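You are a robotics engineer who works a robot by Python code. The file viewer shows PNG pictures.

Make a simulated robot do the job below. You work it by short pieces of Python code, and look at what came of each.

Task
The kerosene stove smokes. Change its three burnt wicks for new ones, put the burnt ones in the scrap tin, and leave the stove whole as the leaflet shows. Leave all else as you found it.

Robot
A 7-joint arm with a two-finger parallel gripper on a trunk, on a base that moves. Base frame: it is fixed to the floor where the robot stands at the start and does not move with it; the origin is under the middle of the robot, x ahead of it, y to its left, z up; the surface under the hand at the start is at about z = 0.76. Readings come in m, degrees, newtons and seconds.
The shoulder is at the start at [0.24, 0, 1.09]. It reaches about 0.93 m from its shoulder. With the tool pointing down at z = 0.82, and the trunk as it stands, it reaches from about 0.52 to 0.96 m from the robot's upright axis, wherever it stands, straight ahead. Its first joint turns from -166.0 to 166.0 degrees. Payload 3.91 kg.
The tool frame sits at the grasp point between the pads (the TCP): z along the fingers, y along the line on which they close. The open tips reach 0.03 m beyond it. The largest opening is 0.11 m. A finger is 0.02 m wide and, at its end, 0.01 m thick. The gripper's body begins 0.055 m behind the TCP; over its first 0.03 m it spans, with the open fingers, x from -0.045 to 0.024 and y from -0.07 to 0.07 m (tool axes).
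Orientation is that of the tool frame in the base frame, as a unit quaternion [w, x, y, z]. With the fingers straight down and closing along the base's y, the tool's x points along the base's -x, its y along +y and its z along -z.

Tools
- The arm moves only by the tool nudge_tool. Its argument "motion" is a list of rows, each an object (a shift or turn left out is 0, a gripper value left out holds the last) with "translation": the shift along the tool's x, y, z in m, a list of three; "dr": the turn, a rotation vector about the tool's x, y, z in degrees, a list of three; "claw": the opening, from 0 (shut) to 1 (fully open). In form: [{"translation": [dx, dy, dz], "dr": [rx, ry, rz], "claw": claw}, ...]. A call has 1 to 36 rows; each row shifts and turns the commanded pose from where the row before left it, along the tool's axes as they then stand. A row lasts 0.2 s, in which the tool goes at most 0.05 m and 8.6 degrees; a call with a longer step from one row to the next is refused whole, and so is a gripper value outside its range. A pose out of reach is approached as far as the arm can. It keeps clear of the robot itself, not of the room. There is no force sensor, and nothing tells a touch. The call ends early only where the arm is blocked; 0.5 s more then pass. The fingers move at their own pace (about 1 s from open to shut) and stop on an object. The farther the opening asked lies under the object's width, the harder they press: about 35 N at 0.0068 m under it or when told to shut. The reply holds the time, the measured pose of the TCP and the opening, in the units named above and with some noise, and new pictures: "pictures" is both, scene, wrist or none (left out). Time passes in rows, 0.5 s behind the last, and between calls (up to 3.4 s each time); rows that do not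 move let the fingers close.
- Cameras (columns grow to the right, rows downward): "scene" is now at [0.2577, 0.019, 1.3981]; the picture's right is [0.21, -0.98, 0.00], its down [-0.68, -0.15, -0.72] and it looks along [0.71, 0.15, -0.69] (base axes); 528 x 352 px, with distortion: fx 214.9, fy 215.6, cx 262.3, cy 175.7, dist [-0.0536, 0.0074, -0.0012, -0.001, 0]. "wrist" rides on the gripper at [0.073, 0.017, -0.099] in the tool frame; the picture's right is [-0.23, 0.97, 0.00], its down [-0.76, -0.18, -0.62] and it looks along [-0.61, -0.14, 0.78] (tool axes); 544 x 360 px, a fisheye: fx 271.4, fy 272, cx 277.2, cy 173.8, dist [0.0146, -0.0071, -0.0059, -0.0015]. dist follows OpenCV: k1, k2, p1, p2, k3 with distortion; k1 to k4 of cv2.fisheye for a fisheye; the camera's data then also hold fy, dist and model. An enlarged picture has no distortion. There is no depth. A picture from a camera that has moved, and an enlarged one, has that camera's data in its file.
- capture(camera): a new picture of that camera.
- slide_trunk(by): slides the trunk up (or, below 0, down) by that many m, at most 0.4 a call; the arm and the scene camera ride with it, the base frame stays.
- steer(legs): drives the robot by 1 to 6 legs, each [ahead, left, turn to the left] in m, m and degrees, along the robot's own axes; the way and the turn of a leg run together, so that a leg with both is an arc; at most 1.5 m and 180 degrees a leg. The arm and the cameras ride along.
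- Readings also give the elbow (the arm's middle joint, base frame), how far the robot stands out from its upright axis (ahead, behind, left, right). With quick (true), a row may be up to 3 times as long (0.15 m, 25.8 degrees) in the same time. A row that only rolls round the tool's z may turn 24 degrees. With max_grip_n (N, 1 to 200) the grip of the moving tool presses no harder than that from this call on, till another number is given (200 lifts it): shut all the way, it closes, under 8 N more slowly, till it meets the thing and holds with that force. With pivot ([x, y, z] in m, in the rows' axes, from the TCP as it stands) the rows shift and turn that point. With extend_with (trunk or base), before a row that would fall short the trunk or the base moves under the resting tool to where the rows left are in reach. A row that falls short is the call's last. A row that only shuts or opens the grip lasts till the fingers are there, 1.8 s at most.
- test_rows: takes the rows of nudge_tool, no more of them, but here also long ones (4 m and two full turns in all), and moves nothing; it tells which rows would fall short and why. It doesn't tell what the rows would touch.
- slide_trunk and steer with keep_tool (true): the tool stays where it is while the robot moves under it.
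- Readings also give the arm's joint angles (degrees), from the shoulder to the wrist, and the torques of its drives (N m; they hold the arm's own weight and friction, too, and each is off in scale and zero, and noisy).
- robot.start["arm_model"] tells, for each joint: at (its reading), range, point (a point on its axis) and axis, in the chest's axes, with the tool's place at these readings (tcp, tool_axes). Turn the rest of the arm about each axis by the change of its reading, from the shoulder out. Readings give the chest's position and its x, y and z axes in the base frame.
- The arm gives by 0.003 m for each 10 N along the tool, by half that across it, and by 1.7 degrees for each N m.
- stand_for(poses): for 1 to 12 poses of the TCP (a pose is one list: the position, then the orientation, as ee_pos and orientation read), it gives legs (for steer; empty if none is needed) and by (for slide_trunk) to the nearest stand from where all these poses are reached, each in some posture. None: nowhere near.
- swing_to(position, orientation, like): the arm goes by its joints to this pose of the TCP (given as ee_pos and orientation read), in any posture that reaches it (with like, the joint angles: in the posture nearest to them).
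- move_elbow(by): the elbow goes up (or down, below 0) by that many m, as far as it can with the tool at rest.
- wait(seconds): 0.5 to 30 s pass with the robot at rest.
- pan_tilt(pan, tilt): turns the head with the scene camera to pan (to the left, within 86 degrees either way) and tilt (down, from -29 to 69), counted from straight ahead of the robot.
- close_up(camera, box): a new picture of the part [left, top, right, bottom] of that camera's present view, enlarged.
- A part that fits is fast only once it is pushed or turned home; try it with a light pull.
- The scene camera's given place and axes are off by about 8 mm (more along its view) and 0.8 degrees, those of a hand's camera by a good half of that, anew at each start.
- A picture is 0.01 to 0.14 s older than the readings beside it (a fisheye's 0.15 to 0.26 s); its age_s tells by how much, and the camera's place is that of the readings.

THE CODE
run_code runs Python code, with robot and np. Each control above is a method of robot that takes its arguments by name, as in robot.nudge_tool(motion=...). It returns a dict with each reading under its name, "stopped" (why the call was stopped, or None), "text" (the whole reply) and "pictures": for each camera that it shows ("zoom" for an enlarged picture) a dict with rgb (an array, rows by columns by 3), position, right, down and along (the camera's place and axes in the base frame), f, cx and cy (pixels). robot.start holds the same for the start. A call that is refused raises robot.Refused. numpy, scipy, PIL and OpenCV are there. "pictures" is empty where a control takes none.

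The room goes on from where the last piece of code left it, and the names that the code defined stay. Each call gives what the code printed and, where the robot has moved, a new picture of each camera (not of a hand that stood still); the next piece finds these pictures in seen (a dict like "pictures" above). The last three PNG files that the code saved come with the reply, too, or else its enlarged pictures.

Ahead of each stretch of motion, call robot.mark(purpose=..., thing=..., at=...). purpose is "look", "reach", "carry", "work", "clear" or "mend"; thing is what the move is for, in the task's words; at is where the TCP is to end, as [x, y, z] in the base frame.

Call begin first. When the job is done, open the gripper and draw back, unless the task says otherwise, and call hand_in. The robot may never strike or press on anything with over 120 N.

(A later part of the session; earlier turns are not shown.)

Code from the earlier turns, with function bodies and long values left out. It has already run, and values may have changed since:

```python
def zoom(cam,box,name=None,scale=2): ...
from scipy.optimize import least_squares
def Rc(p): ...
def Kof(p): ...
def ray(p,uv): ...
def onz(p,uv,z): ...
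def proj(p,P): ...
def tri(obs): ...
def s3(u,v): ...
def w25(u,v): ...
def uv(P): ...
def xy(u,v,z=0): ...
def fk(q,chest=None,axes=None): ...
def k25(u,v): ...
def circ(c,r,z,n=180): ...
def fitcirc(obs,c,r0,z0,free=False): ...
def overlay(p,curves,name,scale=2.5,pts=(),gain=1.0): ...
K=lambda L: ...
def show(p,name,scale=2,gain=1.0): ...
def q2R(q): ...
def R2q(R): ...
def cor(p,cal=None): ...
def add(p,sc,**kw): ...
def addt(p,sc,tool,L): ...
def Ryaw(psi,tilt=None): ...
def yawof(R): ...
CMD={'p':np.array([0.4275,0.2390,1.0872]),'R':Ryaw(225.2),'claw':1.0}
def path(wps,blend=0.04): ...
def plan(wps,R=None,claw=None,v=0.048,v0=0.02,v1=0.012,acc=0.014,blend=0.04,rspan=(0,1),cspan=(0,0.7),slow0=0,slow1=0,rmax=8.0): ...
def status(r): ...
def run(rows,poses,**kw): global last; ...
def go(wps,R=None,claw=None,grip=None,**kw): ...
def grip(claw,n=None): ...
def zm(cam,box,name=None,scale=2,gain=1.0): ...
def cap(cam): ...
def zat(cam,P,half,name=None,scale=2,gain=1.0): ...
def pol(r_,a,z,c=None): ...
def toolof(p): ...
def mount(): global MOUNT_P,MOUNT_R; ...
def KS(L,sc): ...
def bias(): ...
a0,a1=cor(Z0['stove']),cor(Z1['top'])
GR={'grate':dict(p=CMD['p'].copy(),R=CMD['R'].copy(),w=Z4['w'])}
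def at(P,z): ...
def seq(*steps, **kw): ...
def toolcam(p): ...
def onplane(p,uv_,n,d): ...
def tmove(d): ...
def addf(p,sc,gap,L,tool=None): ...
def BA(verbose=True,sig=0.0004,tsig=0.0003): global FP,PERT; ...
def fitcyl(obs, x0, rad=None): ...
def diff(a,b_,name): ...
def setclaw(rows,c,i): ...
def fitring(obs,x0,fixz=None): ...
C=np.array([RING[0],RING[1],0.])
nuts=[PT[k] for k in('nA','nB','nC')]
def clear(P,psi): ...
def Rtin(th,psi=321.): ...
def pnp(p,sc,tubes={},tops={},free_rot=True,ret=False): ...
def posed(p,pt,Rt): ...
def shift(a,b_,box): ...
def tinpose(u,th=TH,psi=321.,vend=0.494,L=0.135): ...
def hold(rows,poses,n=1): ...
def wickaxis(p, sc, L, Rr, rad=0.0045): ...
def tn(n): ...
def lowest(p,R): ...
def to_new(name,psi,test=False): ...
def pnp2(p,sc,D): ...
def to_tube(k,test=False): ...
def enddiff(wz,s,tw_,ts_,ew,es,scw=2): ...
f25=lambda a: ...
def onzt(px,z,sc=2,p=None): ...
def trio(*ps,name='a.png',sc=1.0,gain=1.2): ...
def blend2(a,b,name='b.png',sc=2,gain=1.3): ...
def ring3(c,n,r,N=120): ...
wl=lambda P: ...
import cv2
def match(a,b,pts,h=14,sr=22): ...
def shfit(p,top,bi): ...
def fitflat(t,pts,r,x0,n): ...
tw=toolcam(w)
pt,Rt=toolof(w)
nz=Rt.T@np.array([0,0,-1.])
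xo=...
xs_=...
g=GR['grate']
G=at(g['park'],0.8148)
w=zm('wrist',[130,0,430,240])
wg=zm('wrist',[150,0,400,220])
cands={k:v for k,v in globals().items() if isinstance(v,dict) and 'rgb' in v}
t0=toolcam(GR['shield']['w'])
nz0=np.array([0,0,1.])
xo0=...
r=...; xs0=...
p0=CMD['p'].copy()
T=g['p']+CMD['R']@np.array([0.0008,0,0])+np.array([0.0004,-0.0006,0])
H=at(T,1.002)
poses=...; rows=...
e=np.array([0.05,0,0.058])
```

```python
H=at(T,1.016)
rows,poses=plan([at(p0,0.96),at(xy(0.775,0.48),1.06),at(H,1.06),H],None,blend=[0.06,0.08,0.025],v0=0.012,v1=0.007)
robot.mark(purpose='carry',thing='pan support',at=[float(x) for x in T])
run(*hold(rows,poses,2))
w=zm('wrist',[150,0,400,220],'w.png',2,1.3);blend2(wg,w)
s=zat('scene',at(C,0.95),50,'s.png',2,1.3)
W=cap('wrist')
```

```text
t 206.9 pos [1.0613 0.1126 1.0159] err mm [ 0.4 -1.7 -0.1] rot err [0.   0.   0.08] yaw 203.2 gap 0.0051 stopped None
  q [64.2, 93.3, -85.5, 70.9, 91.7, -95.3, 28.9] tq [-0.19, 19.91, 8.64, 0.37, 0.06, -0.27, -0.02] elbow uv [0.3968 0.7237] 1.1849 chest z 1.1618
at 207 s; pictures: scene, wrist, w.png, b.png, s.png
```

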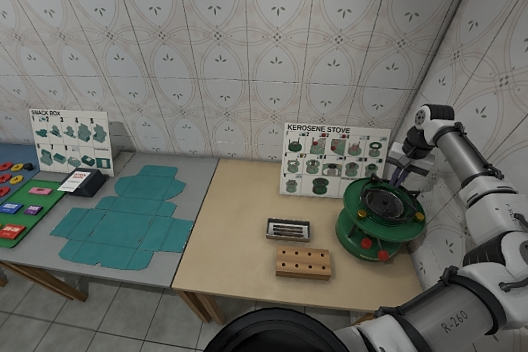

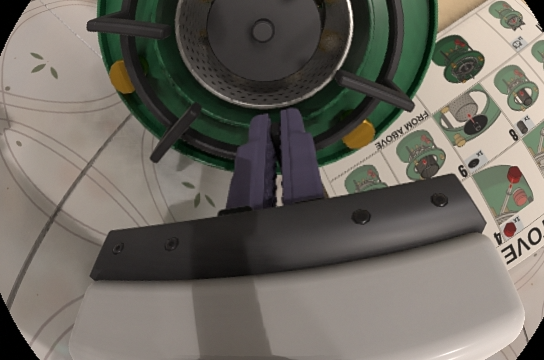

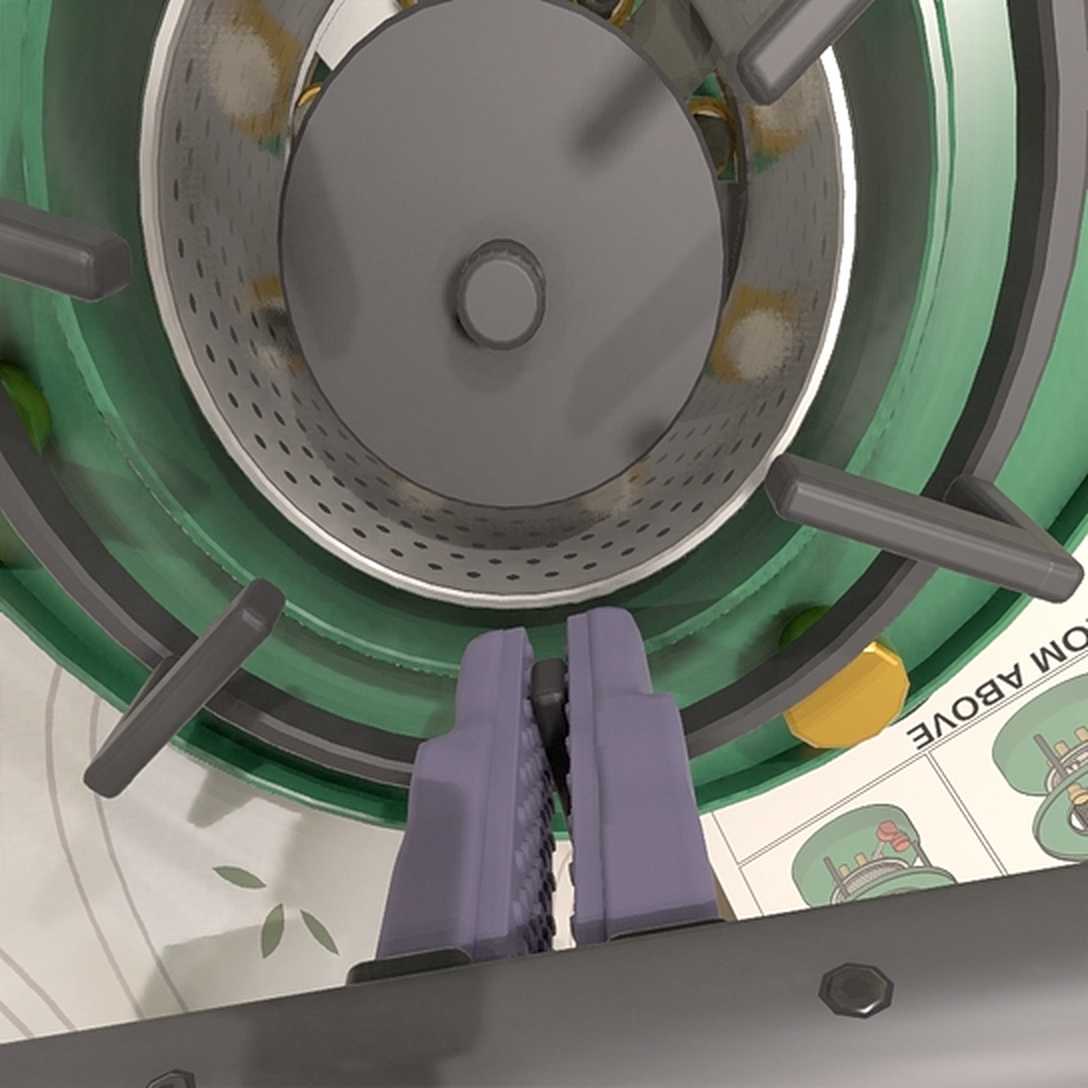

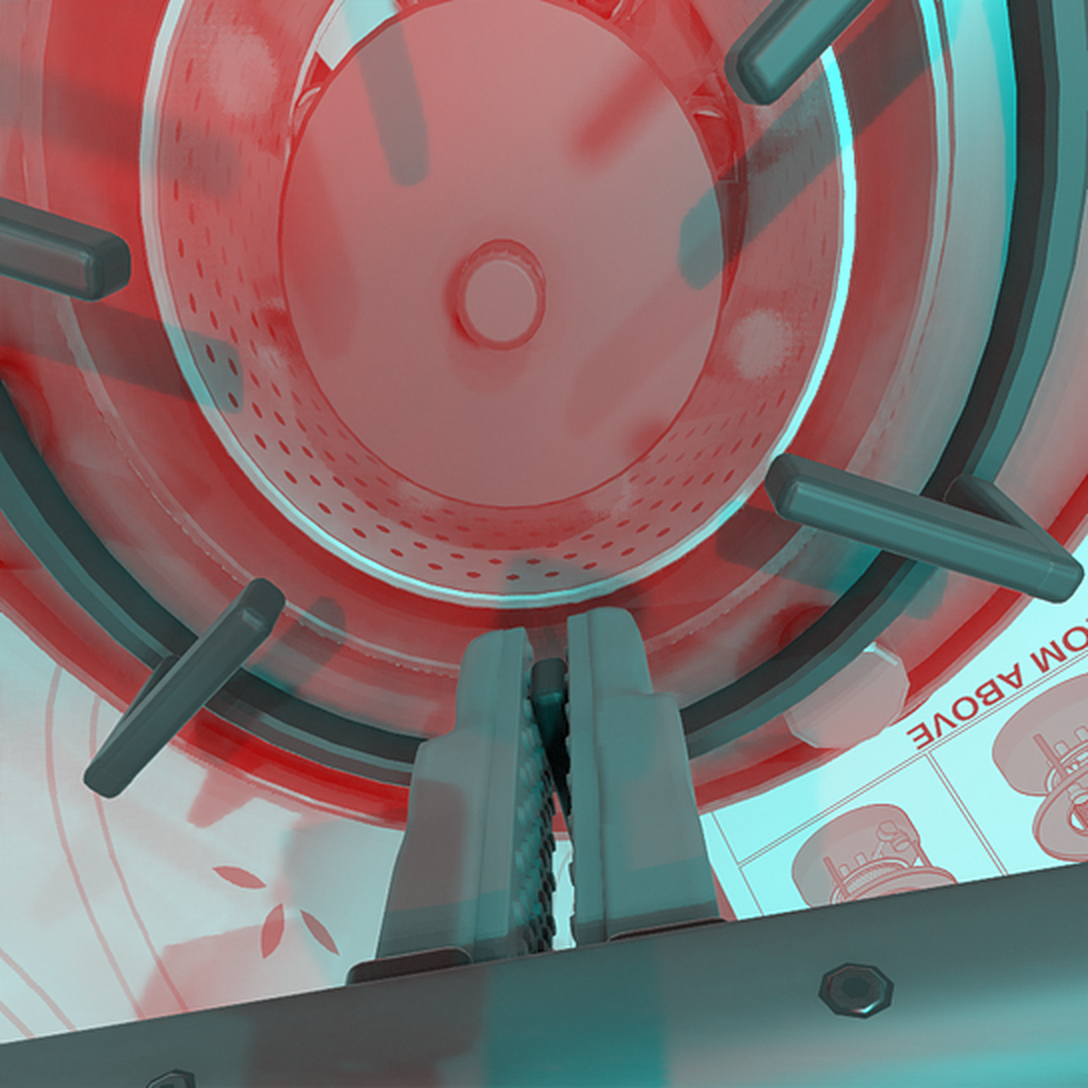

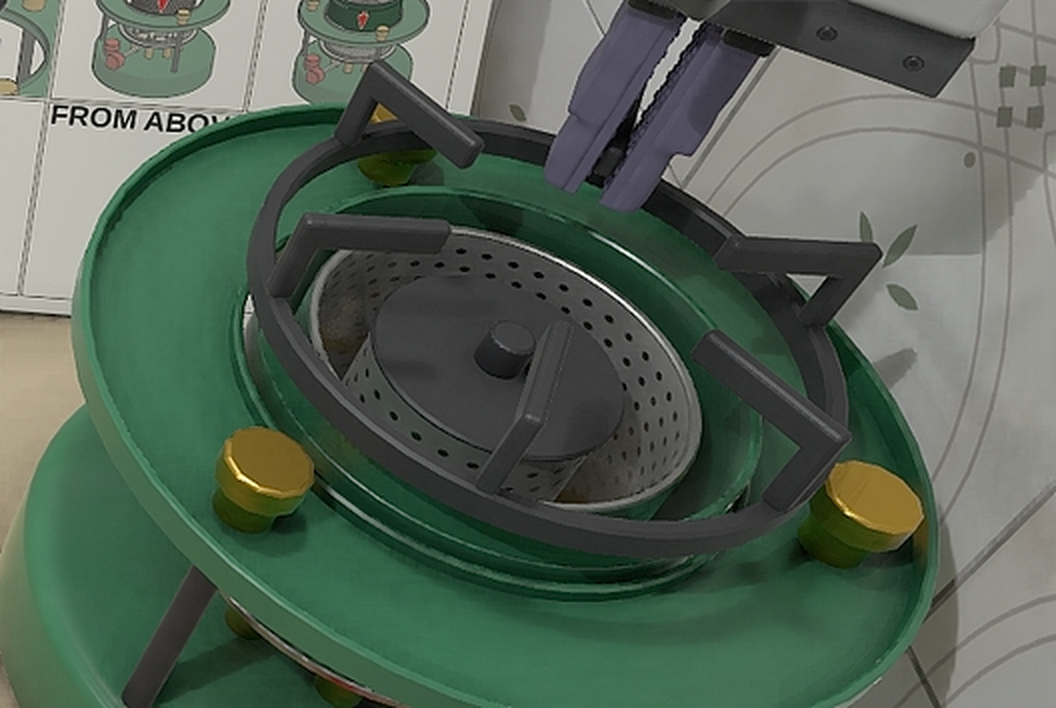

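```python
tw=toolcam(w);t0=toolcam(g['w']);nz0=np.array([0,0,1.])
xl,r=fitflat(tw,[(281,260),(300,140),(380,20),(680,110),(722,260),(690,410),(600,490),(520,507),(420,482),(330,402)],0.0363,[0.05,0,0.075],nz0);print('lid now',xl*1000,r)
xl0,r=fitflat(t0,[(210,290),(240,130),(300,30),(640,30),(720,170),(738,300),(690,450),(600,545),(490,572),(380,545),(270,440)],0.0363,[0.05,0,0.044],nz0);print('lid orig',xl0*1000,r)
k1=onzt((501,300),1.0162-0.953);k0=onzt((468,342),0.9858-0.953,p=g['w']);print('knob',k1*1000,k0*1000)
so,r=fitflat(tw,[(140,150),(160,20),(165,330),(230,470),(330,565),(450,606),(560,606),(680,562),(790,455),(845,320),(855,190),(835,50)],0.0568,[0.05,0,0.071],nz0);print('osl now',so*1000,r)
so0,r=fitflat(t0,[(38,150),(48,30),(62,350),(130,510),(240,622),(350,672),(450,685),(700,620),(790,530),(870,380),(895,200),(865,20)],0.0568,[0.05,0,0.04],nz0);print('osl orig',so0*1000,r)
# nut seen in both
print('nut',onzt((846,696),1.0162-0.951)*1000,onzt((872,783),0.9858-0.951,p=g['w'])*1000)
print(match(g['w'],wg,[(52,130),(380,38),(394,240),(130,298),(528,285),(52,385)],h=10,sr=10).round(2))
show(g['w'],'a.png',2,1.3)
```

```text
lid now [50.0657  2.7263 74.0786] [ 0.1 -0.1  0.9 -0.8 -0.7  1.1  0.6 -0.2 -0.6 -0.3]
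lid orig [51.0387  0.3852 43.987 ] [ 0.4 -0.6  0.1  0.8 -0.2 -0.3 -0.7  0.4  0.3  0.2 -0.5]
knob [50.0607  2.5362 63.2   ] [50.671  -0.3967 32.8   ]
osl now [50.4944  2.1774 71.071 ] [-0.5  0.1 -0.6  0.8  1.2 -0.5 -0.9 -0.2  0.5  0.2 -0.3  0.3]
osl orig [50.6214 -1.2177 40.5288] [-1.4 -0.6 -0.7  1.5  2.   0.4 -1.6 -0.8 -0.8  0.2  0.6  1. ]
nut [-35.5303  52.5101  65.2   ] [-35.1908  49.8069  34.8   ]
[[  1.81  10.31   0.79]
 [  6.56   3.44   0.58]
 [  2.44   0.31   0.6 ]
 [  0.94   8.56   0.89]
 [  1.81   8.94   0.75]
 [-10.31 -10.31   0.29]]
at 207 s; pictures: a.png
```

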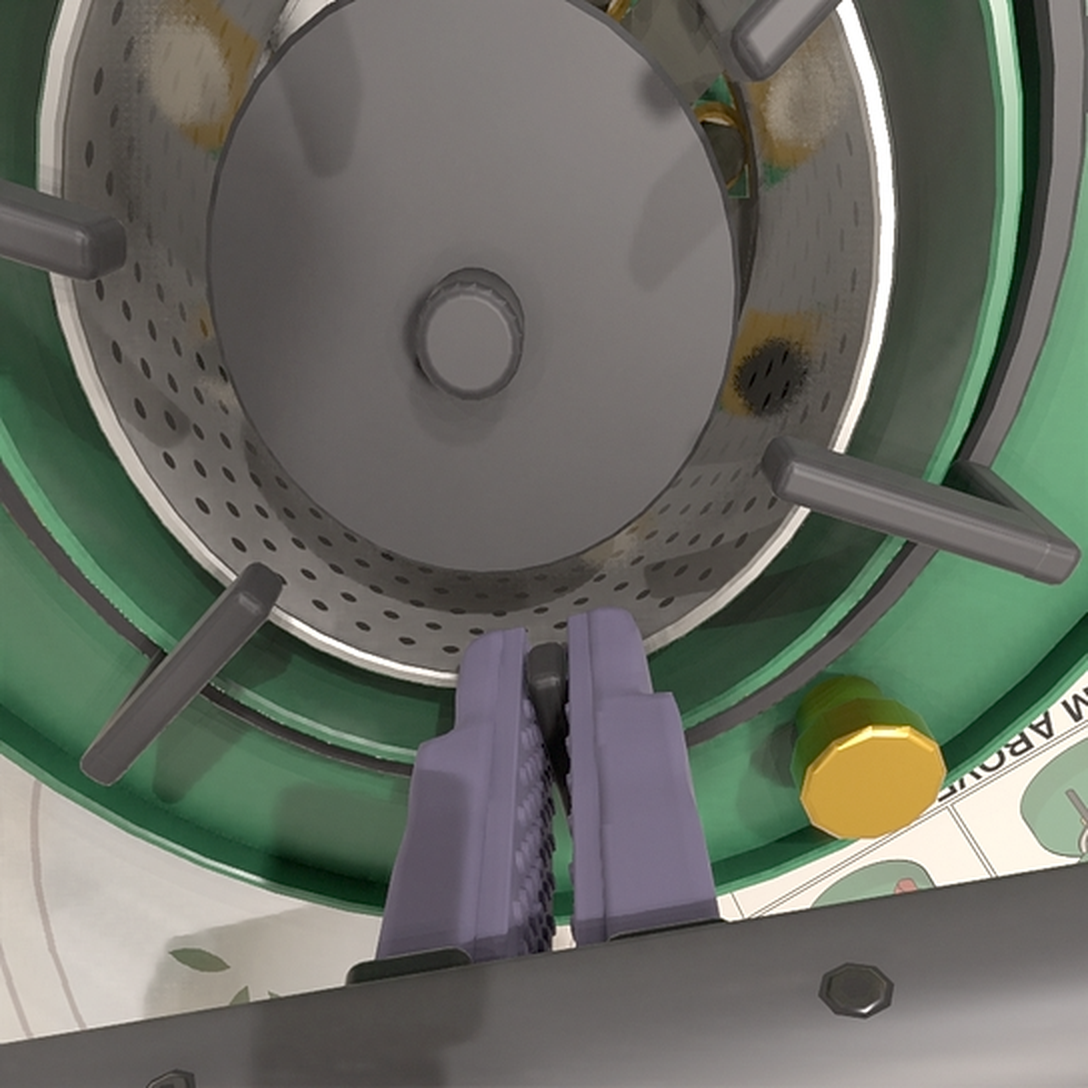

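```python
def gc(p,px,z):
    P=np.array([onzt(q,z,p=p) for q in px]);A=np.radians([300,120,240,60])
    def res(x): return (np.c_[x[0]+x[2]*np.cos(A+x[3]),x[1]+x[2]*np.sin(A+x[3])]-P[:,:2]).ravel()*1000
    s_=least_squares(res,[0.05,0,0.04,0]);print((s_.x[:3]*1000).round(2),np.degrees(s_.x[3]).round(2),s_.fun.round(1));return s_.x
c0=gc(g['w'],[(88,250),(790,478),(253,598),(760,53)],0.0148)
c1=gc(w,[(92,272),(793,495),(255,613),(760,77)],0.0148)
c2=gc(w,[(92,272),(793,495),(255,613),(760,77)],0.0142)
```

```text
[50.9   0.59 41.13] 0.29 [ 0.1  0.3  0.1 -0.  -0.2 -0.2  0.  -0.1]
[48.91  0.26 41.49] 0.22 [ 0.2  0.3  0.1 -0.2 -0.4 -0.1  0.1  0.1]
[49.03  0.35 41.28] 0.22 [ 0.2  0.3  0.1 -0.2 -0.4 -0.1  0.1  0.1]
at 207 s; pictures: none, as the robot has not moved
```

```python
a=tmove([0.0013,0.0021,0.004]);b=at(a,0.9838)
seq(('go',[a,b],None,None,dict(v0=0.005,v=0.007,v1=0.003,acc=0.003,blend=0.002)),('hold',2))
w=zm('wrist',[150,0,400,220],'w.png',2,1.3);blend2(g['w'],w)
s=zat('scene',at(C,0.95),50,'s.png',2,1.3)
```

```text
t 208.5 pos [1.0597 0.114  0.9833] err mm [ 0.8 -1.7 -0.5] rot err [ 0.02 -0.11  0.08] yaw 203.2 gap 0.0051 stopped None
  q [64.6, 90.5, -86.6, 72.2, 89.5, -93.3, 29.6] tq [-0.64, 19.86, 8.4, 0.41, -0.05, -0.41, 0.01] elbow uv [0.3924 0.7227] 1.1693 chest z 1.1618
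at 209 s; pictures: scene, wrist, w.png, b.png, s.png
```

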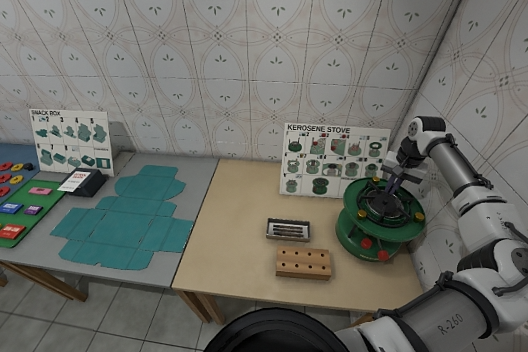

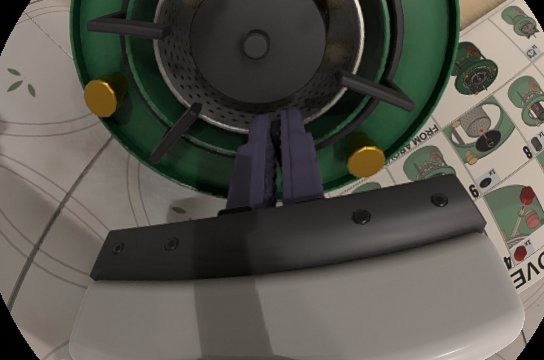

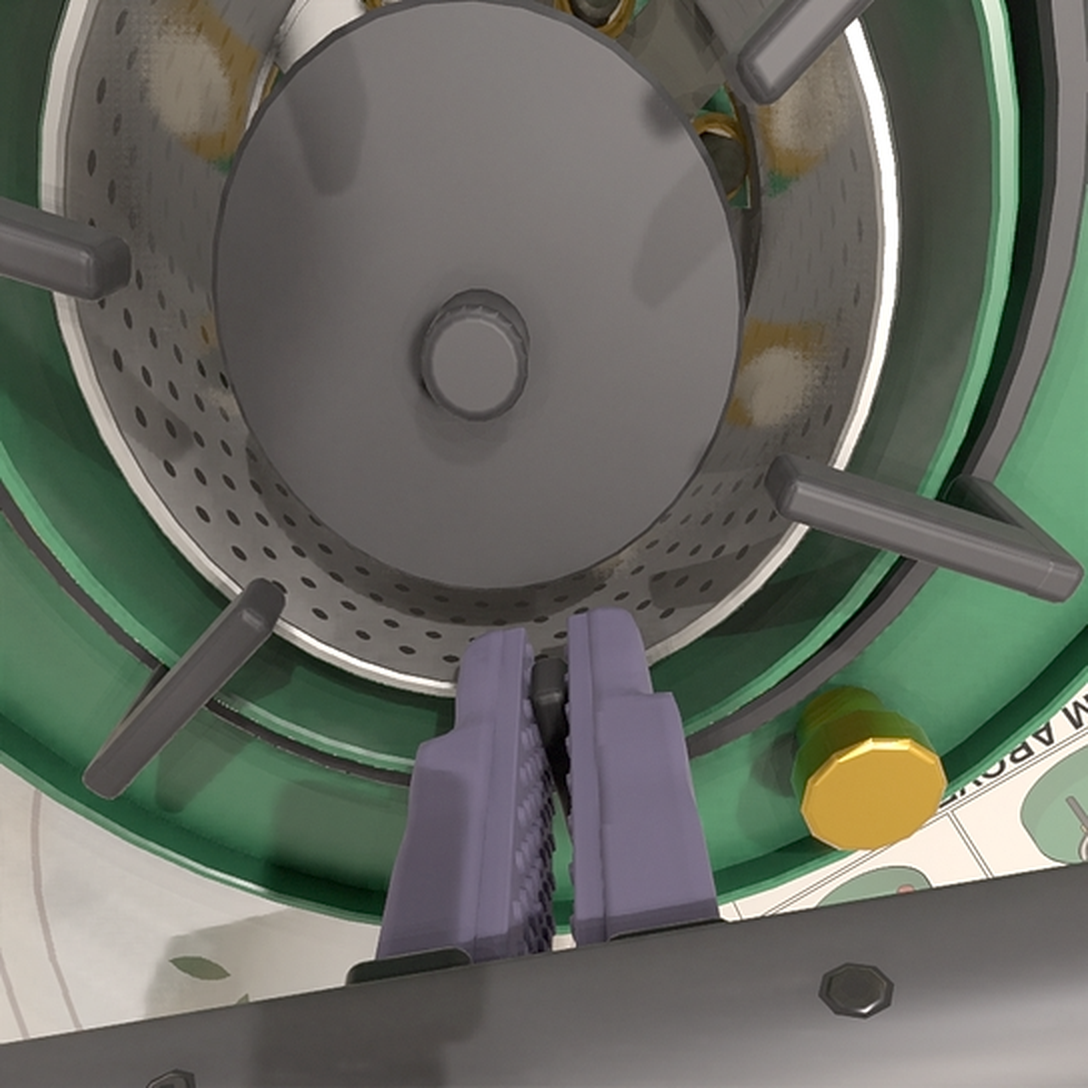

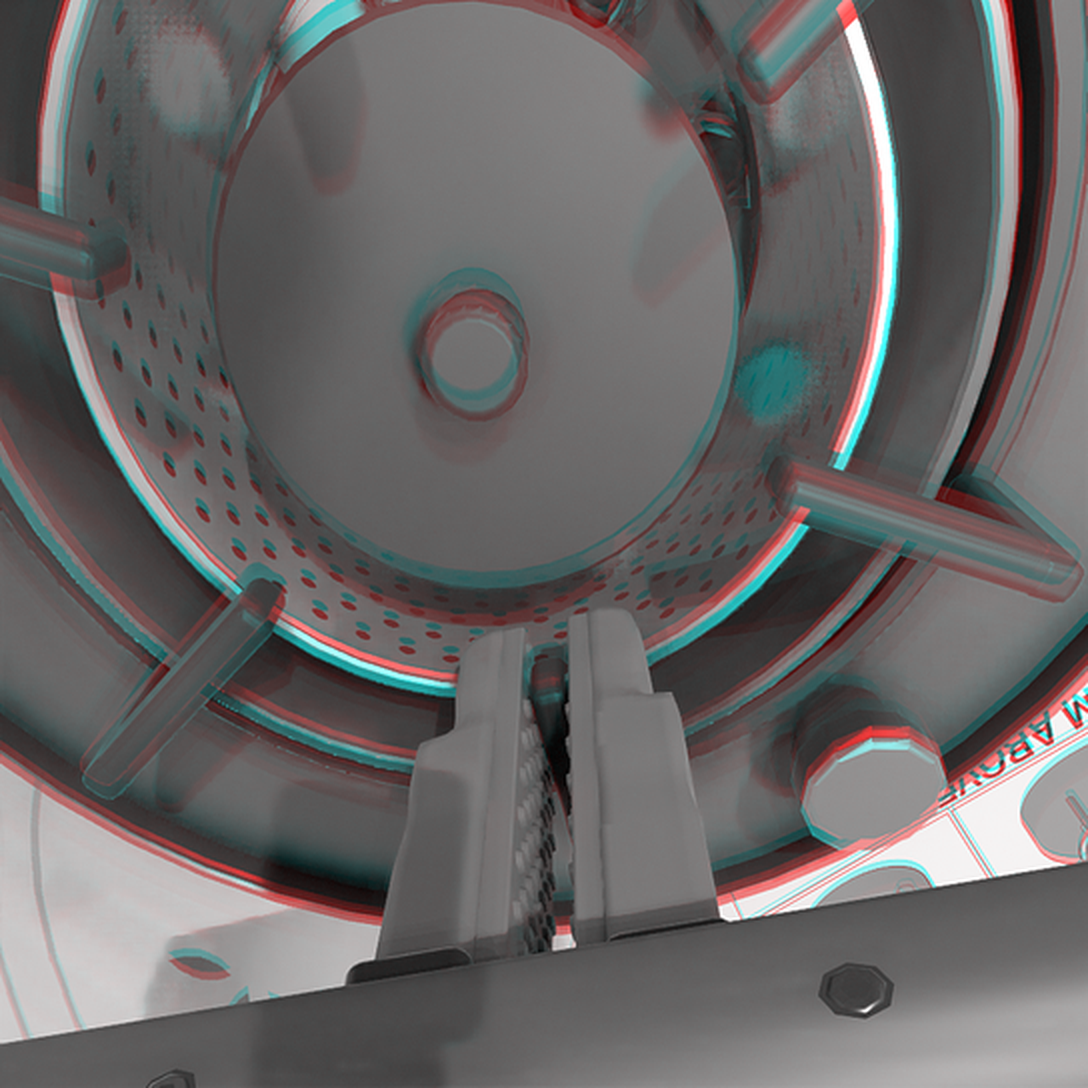

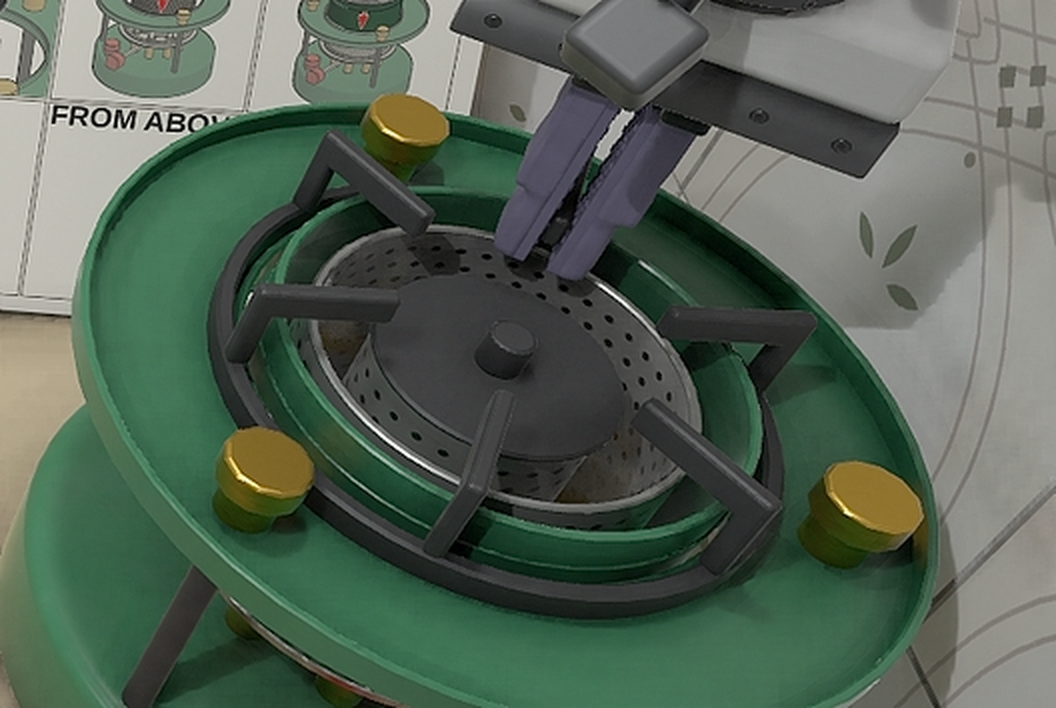

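```python
p0=CMD['p'].copy();E=xy(0.67,0.70,1.16)
robot.mark(purpose='clear',thing='pan support',at=[float(x) for x in E])
seq(('claw',0.02/0.11),('hold',1))
wr=zm('wrist',[150,0,400,220]);blend2(w,wr)
sr=zat('scene',at(C,0.95),50);blend2(s,sr,'c.png')
rows,poses=plan([at(p0,1.08),E],None,blend=[0.04],v0=0.012,v1=0.012,slow0=0.015)
i=next(k for k,(p,_) in enumerate(poses) if p[2]>1.04)
rows=setclaw(rows,1.0,i)
print(robot.test_rows(motion=rows)['text'],len(rows),i)
print(match(w,wr,[(52,135),(380,38),(394,245),(130,302),(528,290),(237,182),(435,398)],h=10,sr=10).round(2))
```

```text
t 209.3 pos [1.0585 0.1132 0.9827] err mm [-0.4 -2.5 -1.1] rot err [ 0.02 -0.11  0.08] yaw 203.2 gap 0.0206 stopped None
  q [64.7, 90.5, -86.6, 72.4, 89.4, -93.3, 29.7] tq [-0.44, 18.1, 7.73, 0.1, -0.08, -0.21, -0.07] elbow uv [0.3946 0.728 ] 1.1664 chest z 1.1618
every row is in reach 8 3
[[ 2.31  1.06  0.97]
 [ 1.56  1.69  1.  ]
 [ 1.06  0.81  1.  ]
 [ 1.56  0.31  0.98]
 [ 0.69  0.69  1.  ]
 [-3.06  0.94  0.69]
 [ 5.94  0.94  0.53]]
at 209 s; pictures: scene, wrist, b.png, c.png
```

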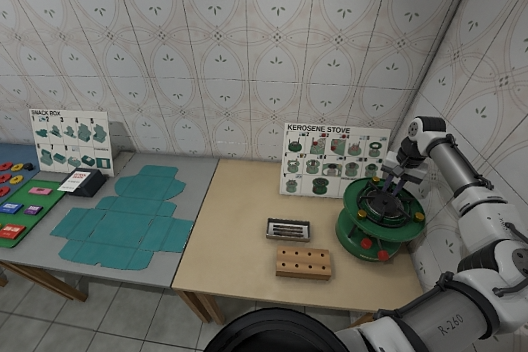

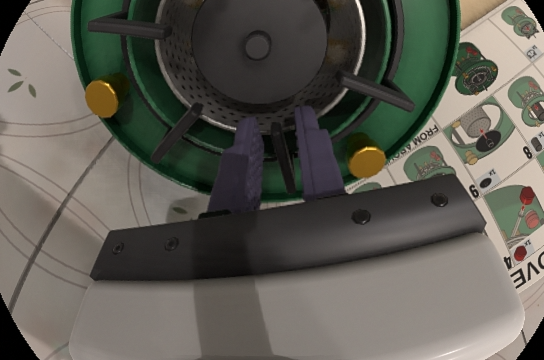

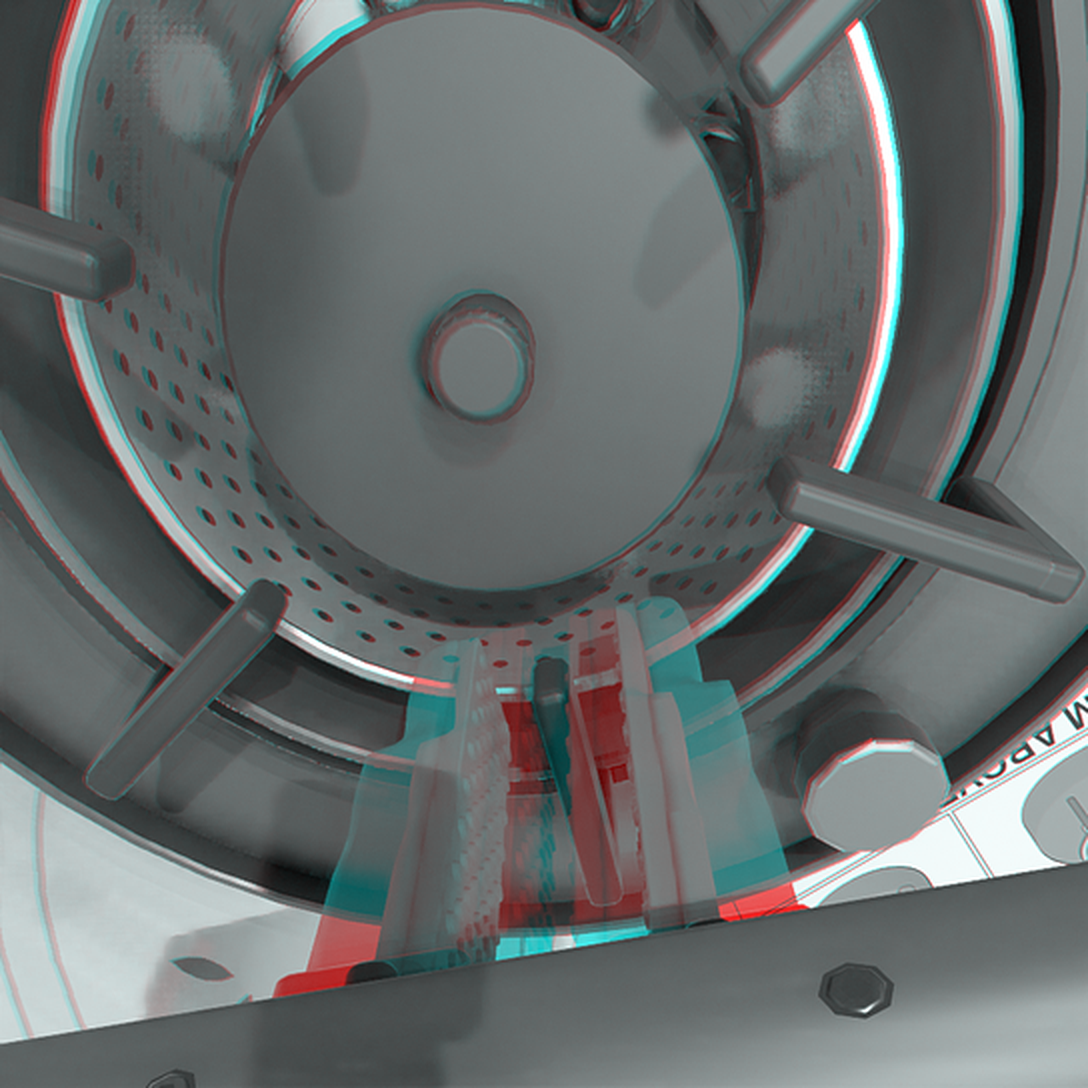

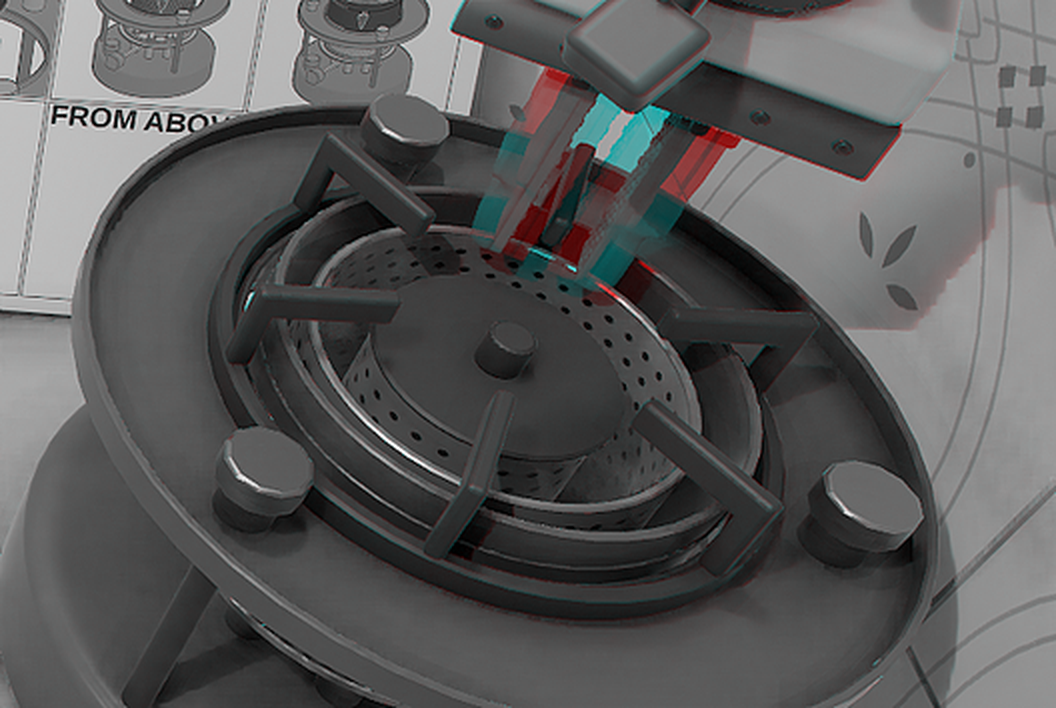

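```python
run(*hold(rows,poses,2))
s=zat('scene',at(C,0.88),62,'s.png',2,1.3)
w=zat('wrist',at(C,0.94),75,'w.png',2,1.3)
show(a1,'a.png',2,1.3)
```

```text
t 211.5 pos [0.9651 0.0801 1.1595] err mm [-0.5 -0.1 -0.5] rot err [0.   0.   0.08] yaw 203.2 gap 0.1098 stopped None
  q [76.5, 106.8, -76.2, 89.5, 107.3, -103.4, 39.1] tq [-1.0, 14.66, 7.42, -2.16, 0.05, -0.27, -0.11] elbow uv [0.3216 0.7378] 1.2736 chest z 1.1593
at 211 s; pictures: scene, wrist, s.png, w.png, a.png
```

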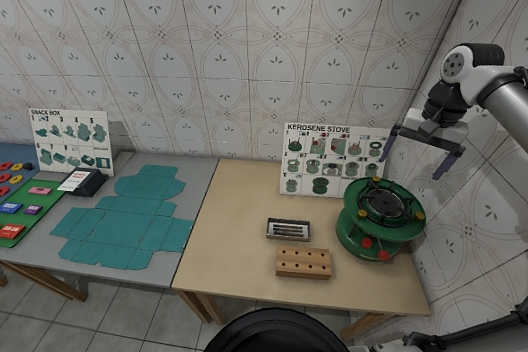

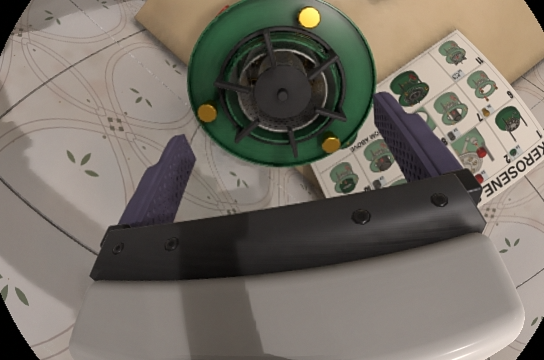

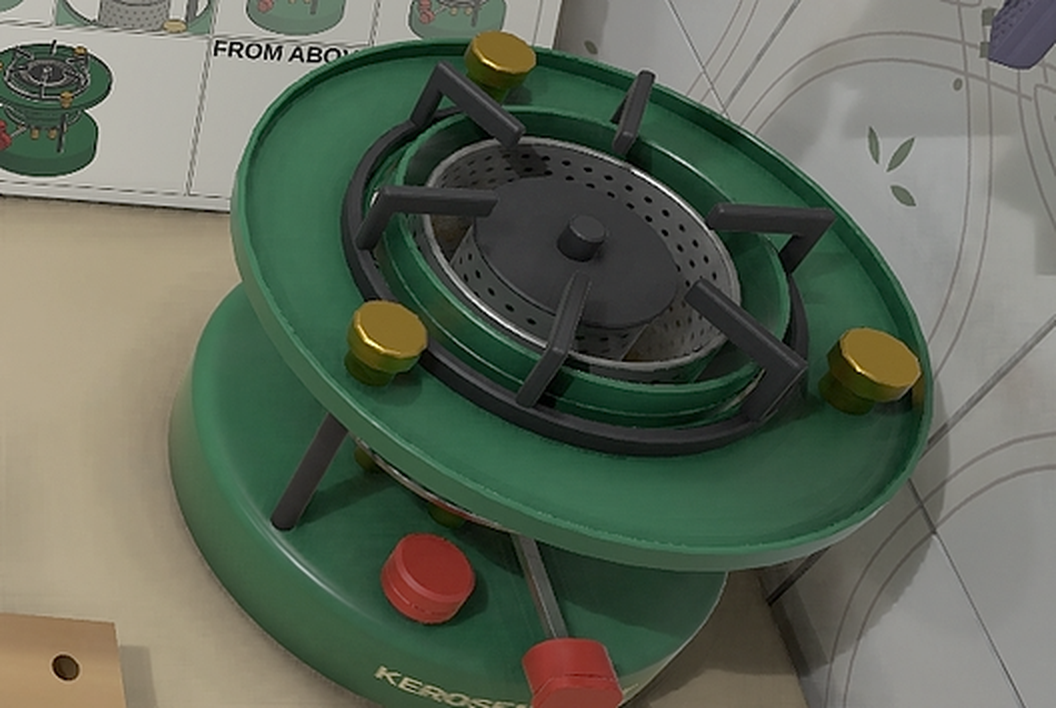

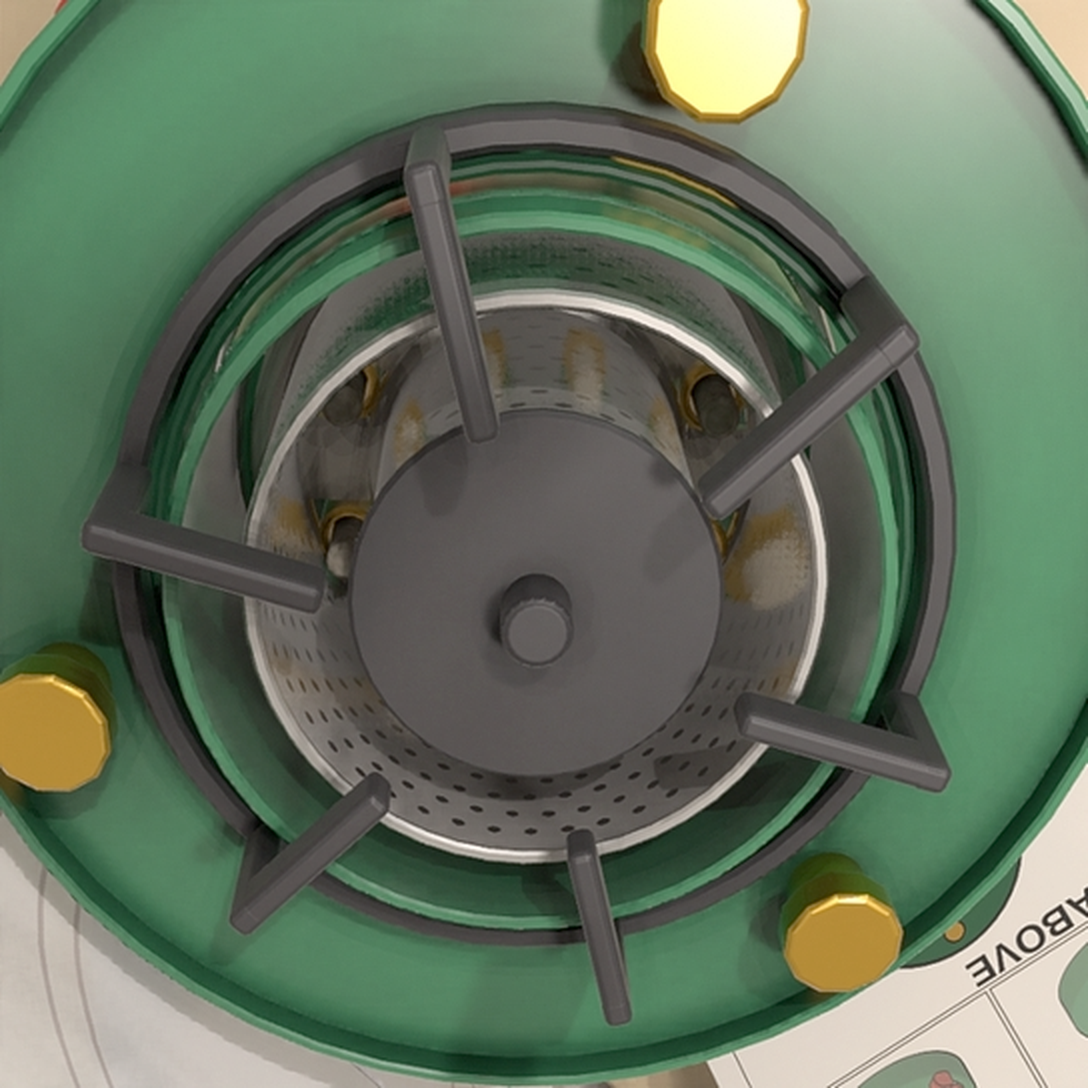

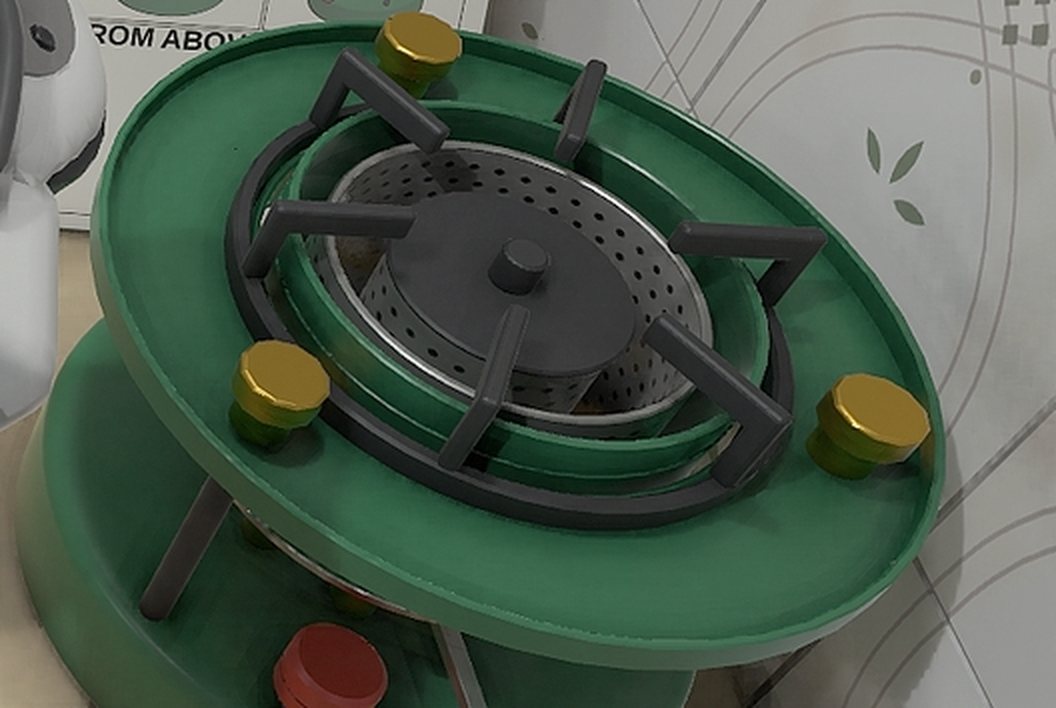

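```python
def warp_to(a,b,z):
    A=cor(a);B=cor(b);H_,W_=a['rgb'].shape[:2];uu,vv=np.meshgrid(np.arange(W_),np.arange(H_));P=onz(A,np.c_[uu.ravel(),vv.ravel()],z);q=proj(B,P).astype(np.float32)
    return {'rgb':cv2.remap(b['rgb'],q[:,0].reshape(H_,W_),q[:,1].reshape(H_,W_),cv2.INTER_LINEAR)}
s2=zat('scene',at(C,0.92),58)
blend2(a1,warp_to(a1,s2,0.945),'b.png')
L=zm('scene',[272,115,402,202],'l.png',2.6,1.2)
t=zm('scene',[250,205,350,285],'t.png',2,1.2)
```

```text
at 211 s; pictures: b.png, l.png, t.png
```

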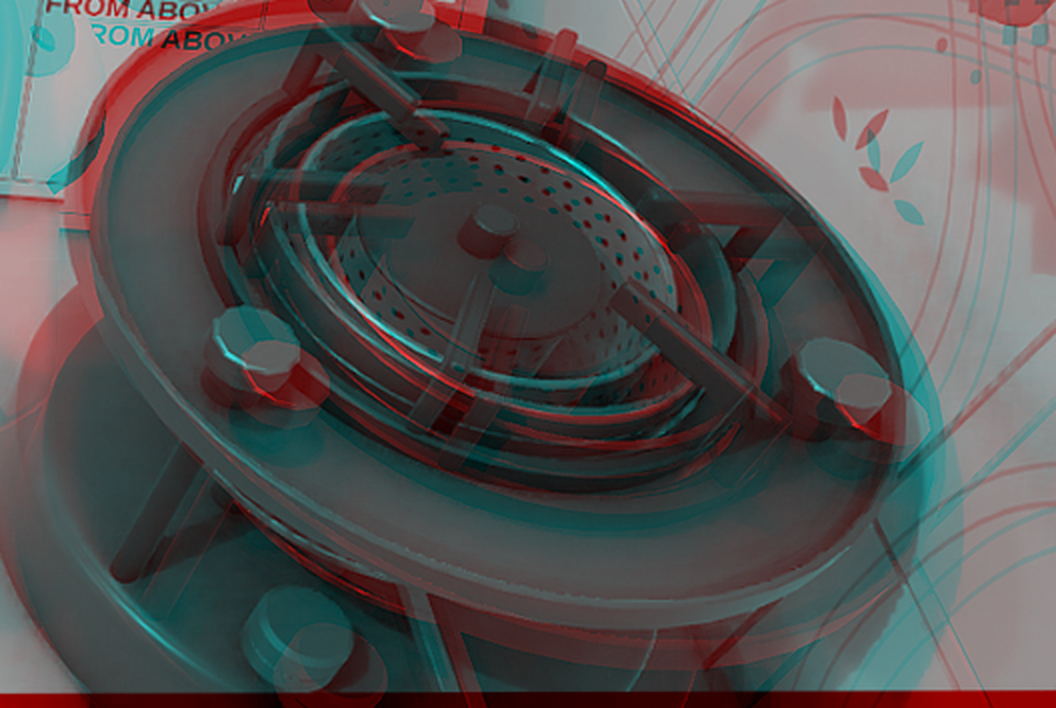

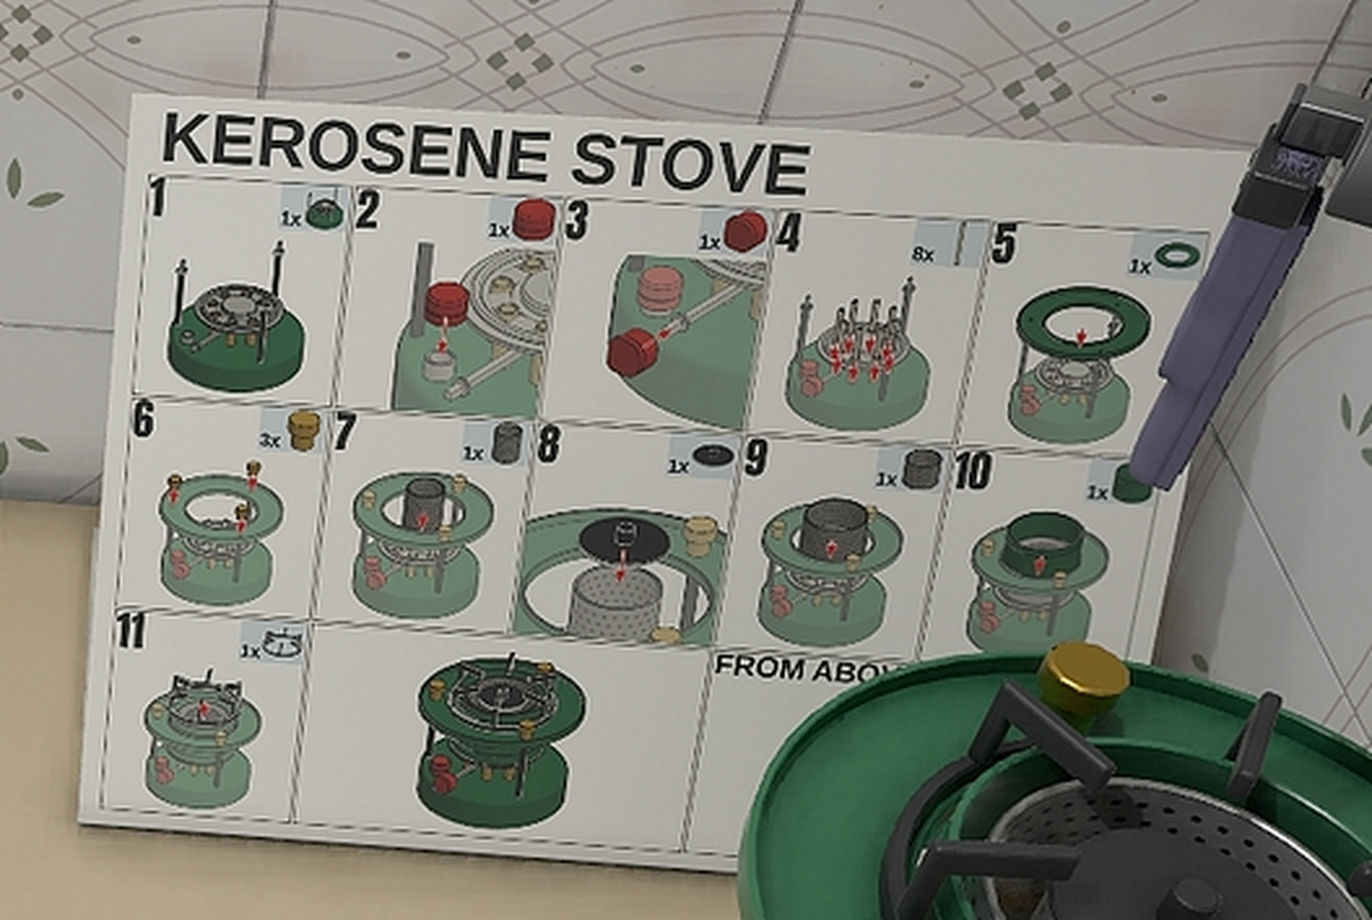

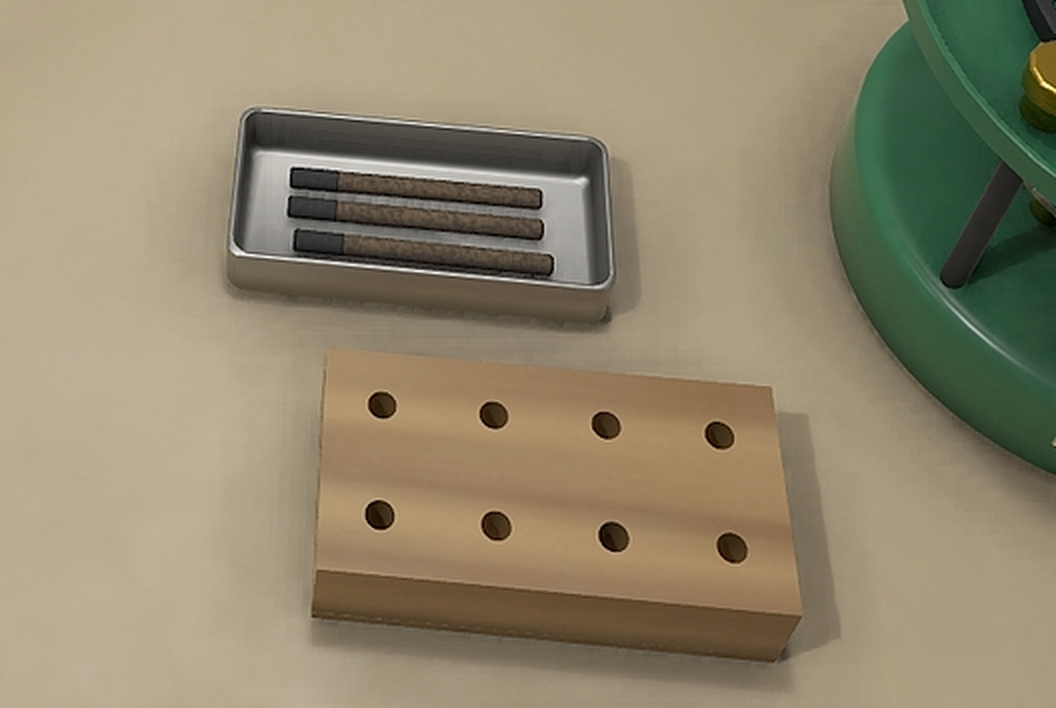

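```python
def warp2(A,b,z):
    B=cor(b);H_,W_=A['rgb'].shape[:2];uu,vv=np.meshgrid(np.arange(W_),np.arange(H_));P=onz(A,np.c_[uu.ravel(),vv.ravel()],z);q=proj(B,P).astype(np.float32)
    return {'rgb':cv2.remap(b['rgb'],q[:,0].reshape(H_,W_),q[:,1].reshape(H_,W_),cv2.INTER_LINEAR)}
wv=warp2(a1,s2,0.945)
m=match(a1,wv,[(140,190),(437,208),(210,22),(260,130),(200,112),(222,65),(345,118),(328,163),(260,160),(300,257),(165,315)],h=12,sr=20);print(m.round(1))
sh=m[:3,:2].mean(0);wv={'rgb':cv2.warpAffine(wv['rgb'],np.float32([[1,0,-sh[0]],[0,1,-sh[1]]]),wv['rgb'].shape[1::-1])}
blend2(a1,wv,'b.png',gain=1.6)
```

```text
[[-1.4  1.2  0.9]
 [-2.4  0.9  1. ]
 [-1.6  1.2  1. ]
 [-1.9  0.1  1. ]
 [-1.7  1.2  0.9]
 [-1.4  1.6  0.9]
 [-2.2  1.4  1. ]
 [-2.3  1.4  0.9]
 [-1.2 -0.3  0.6]
 [-2.9  1.3  0.9]
 [ 0.6  2.3  0.9]]
at 211 s; pictures: b.png
```

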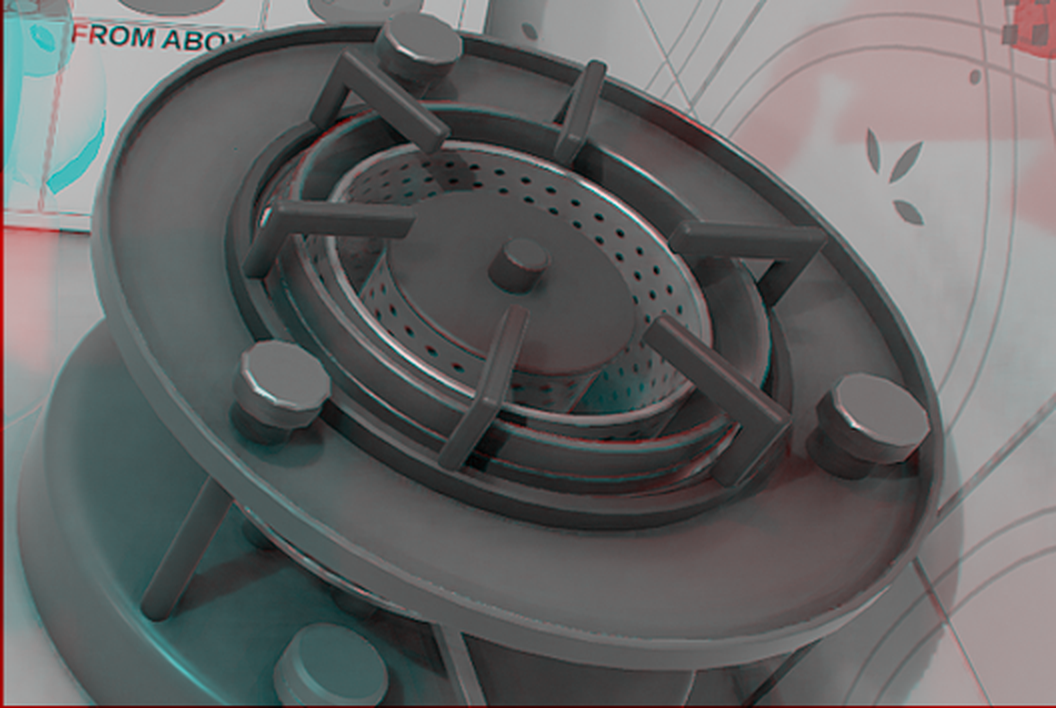

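Request:
hand_in()

```text
Handed in.
```

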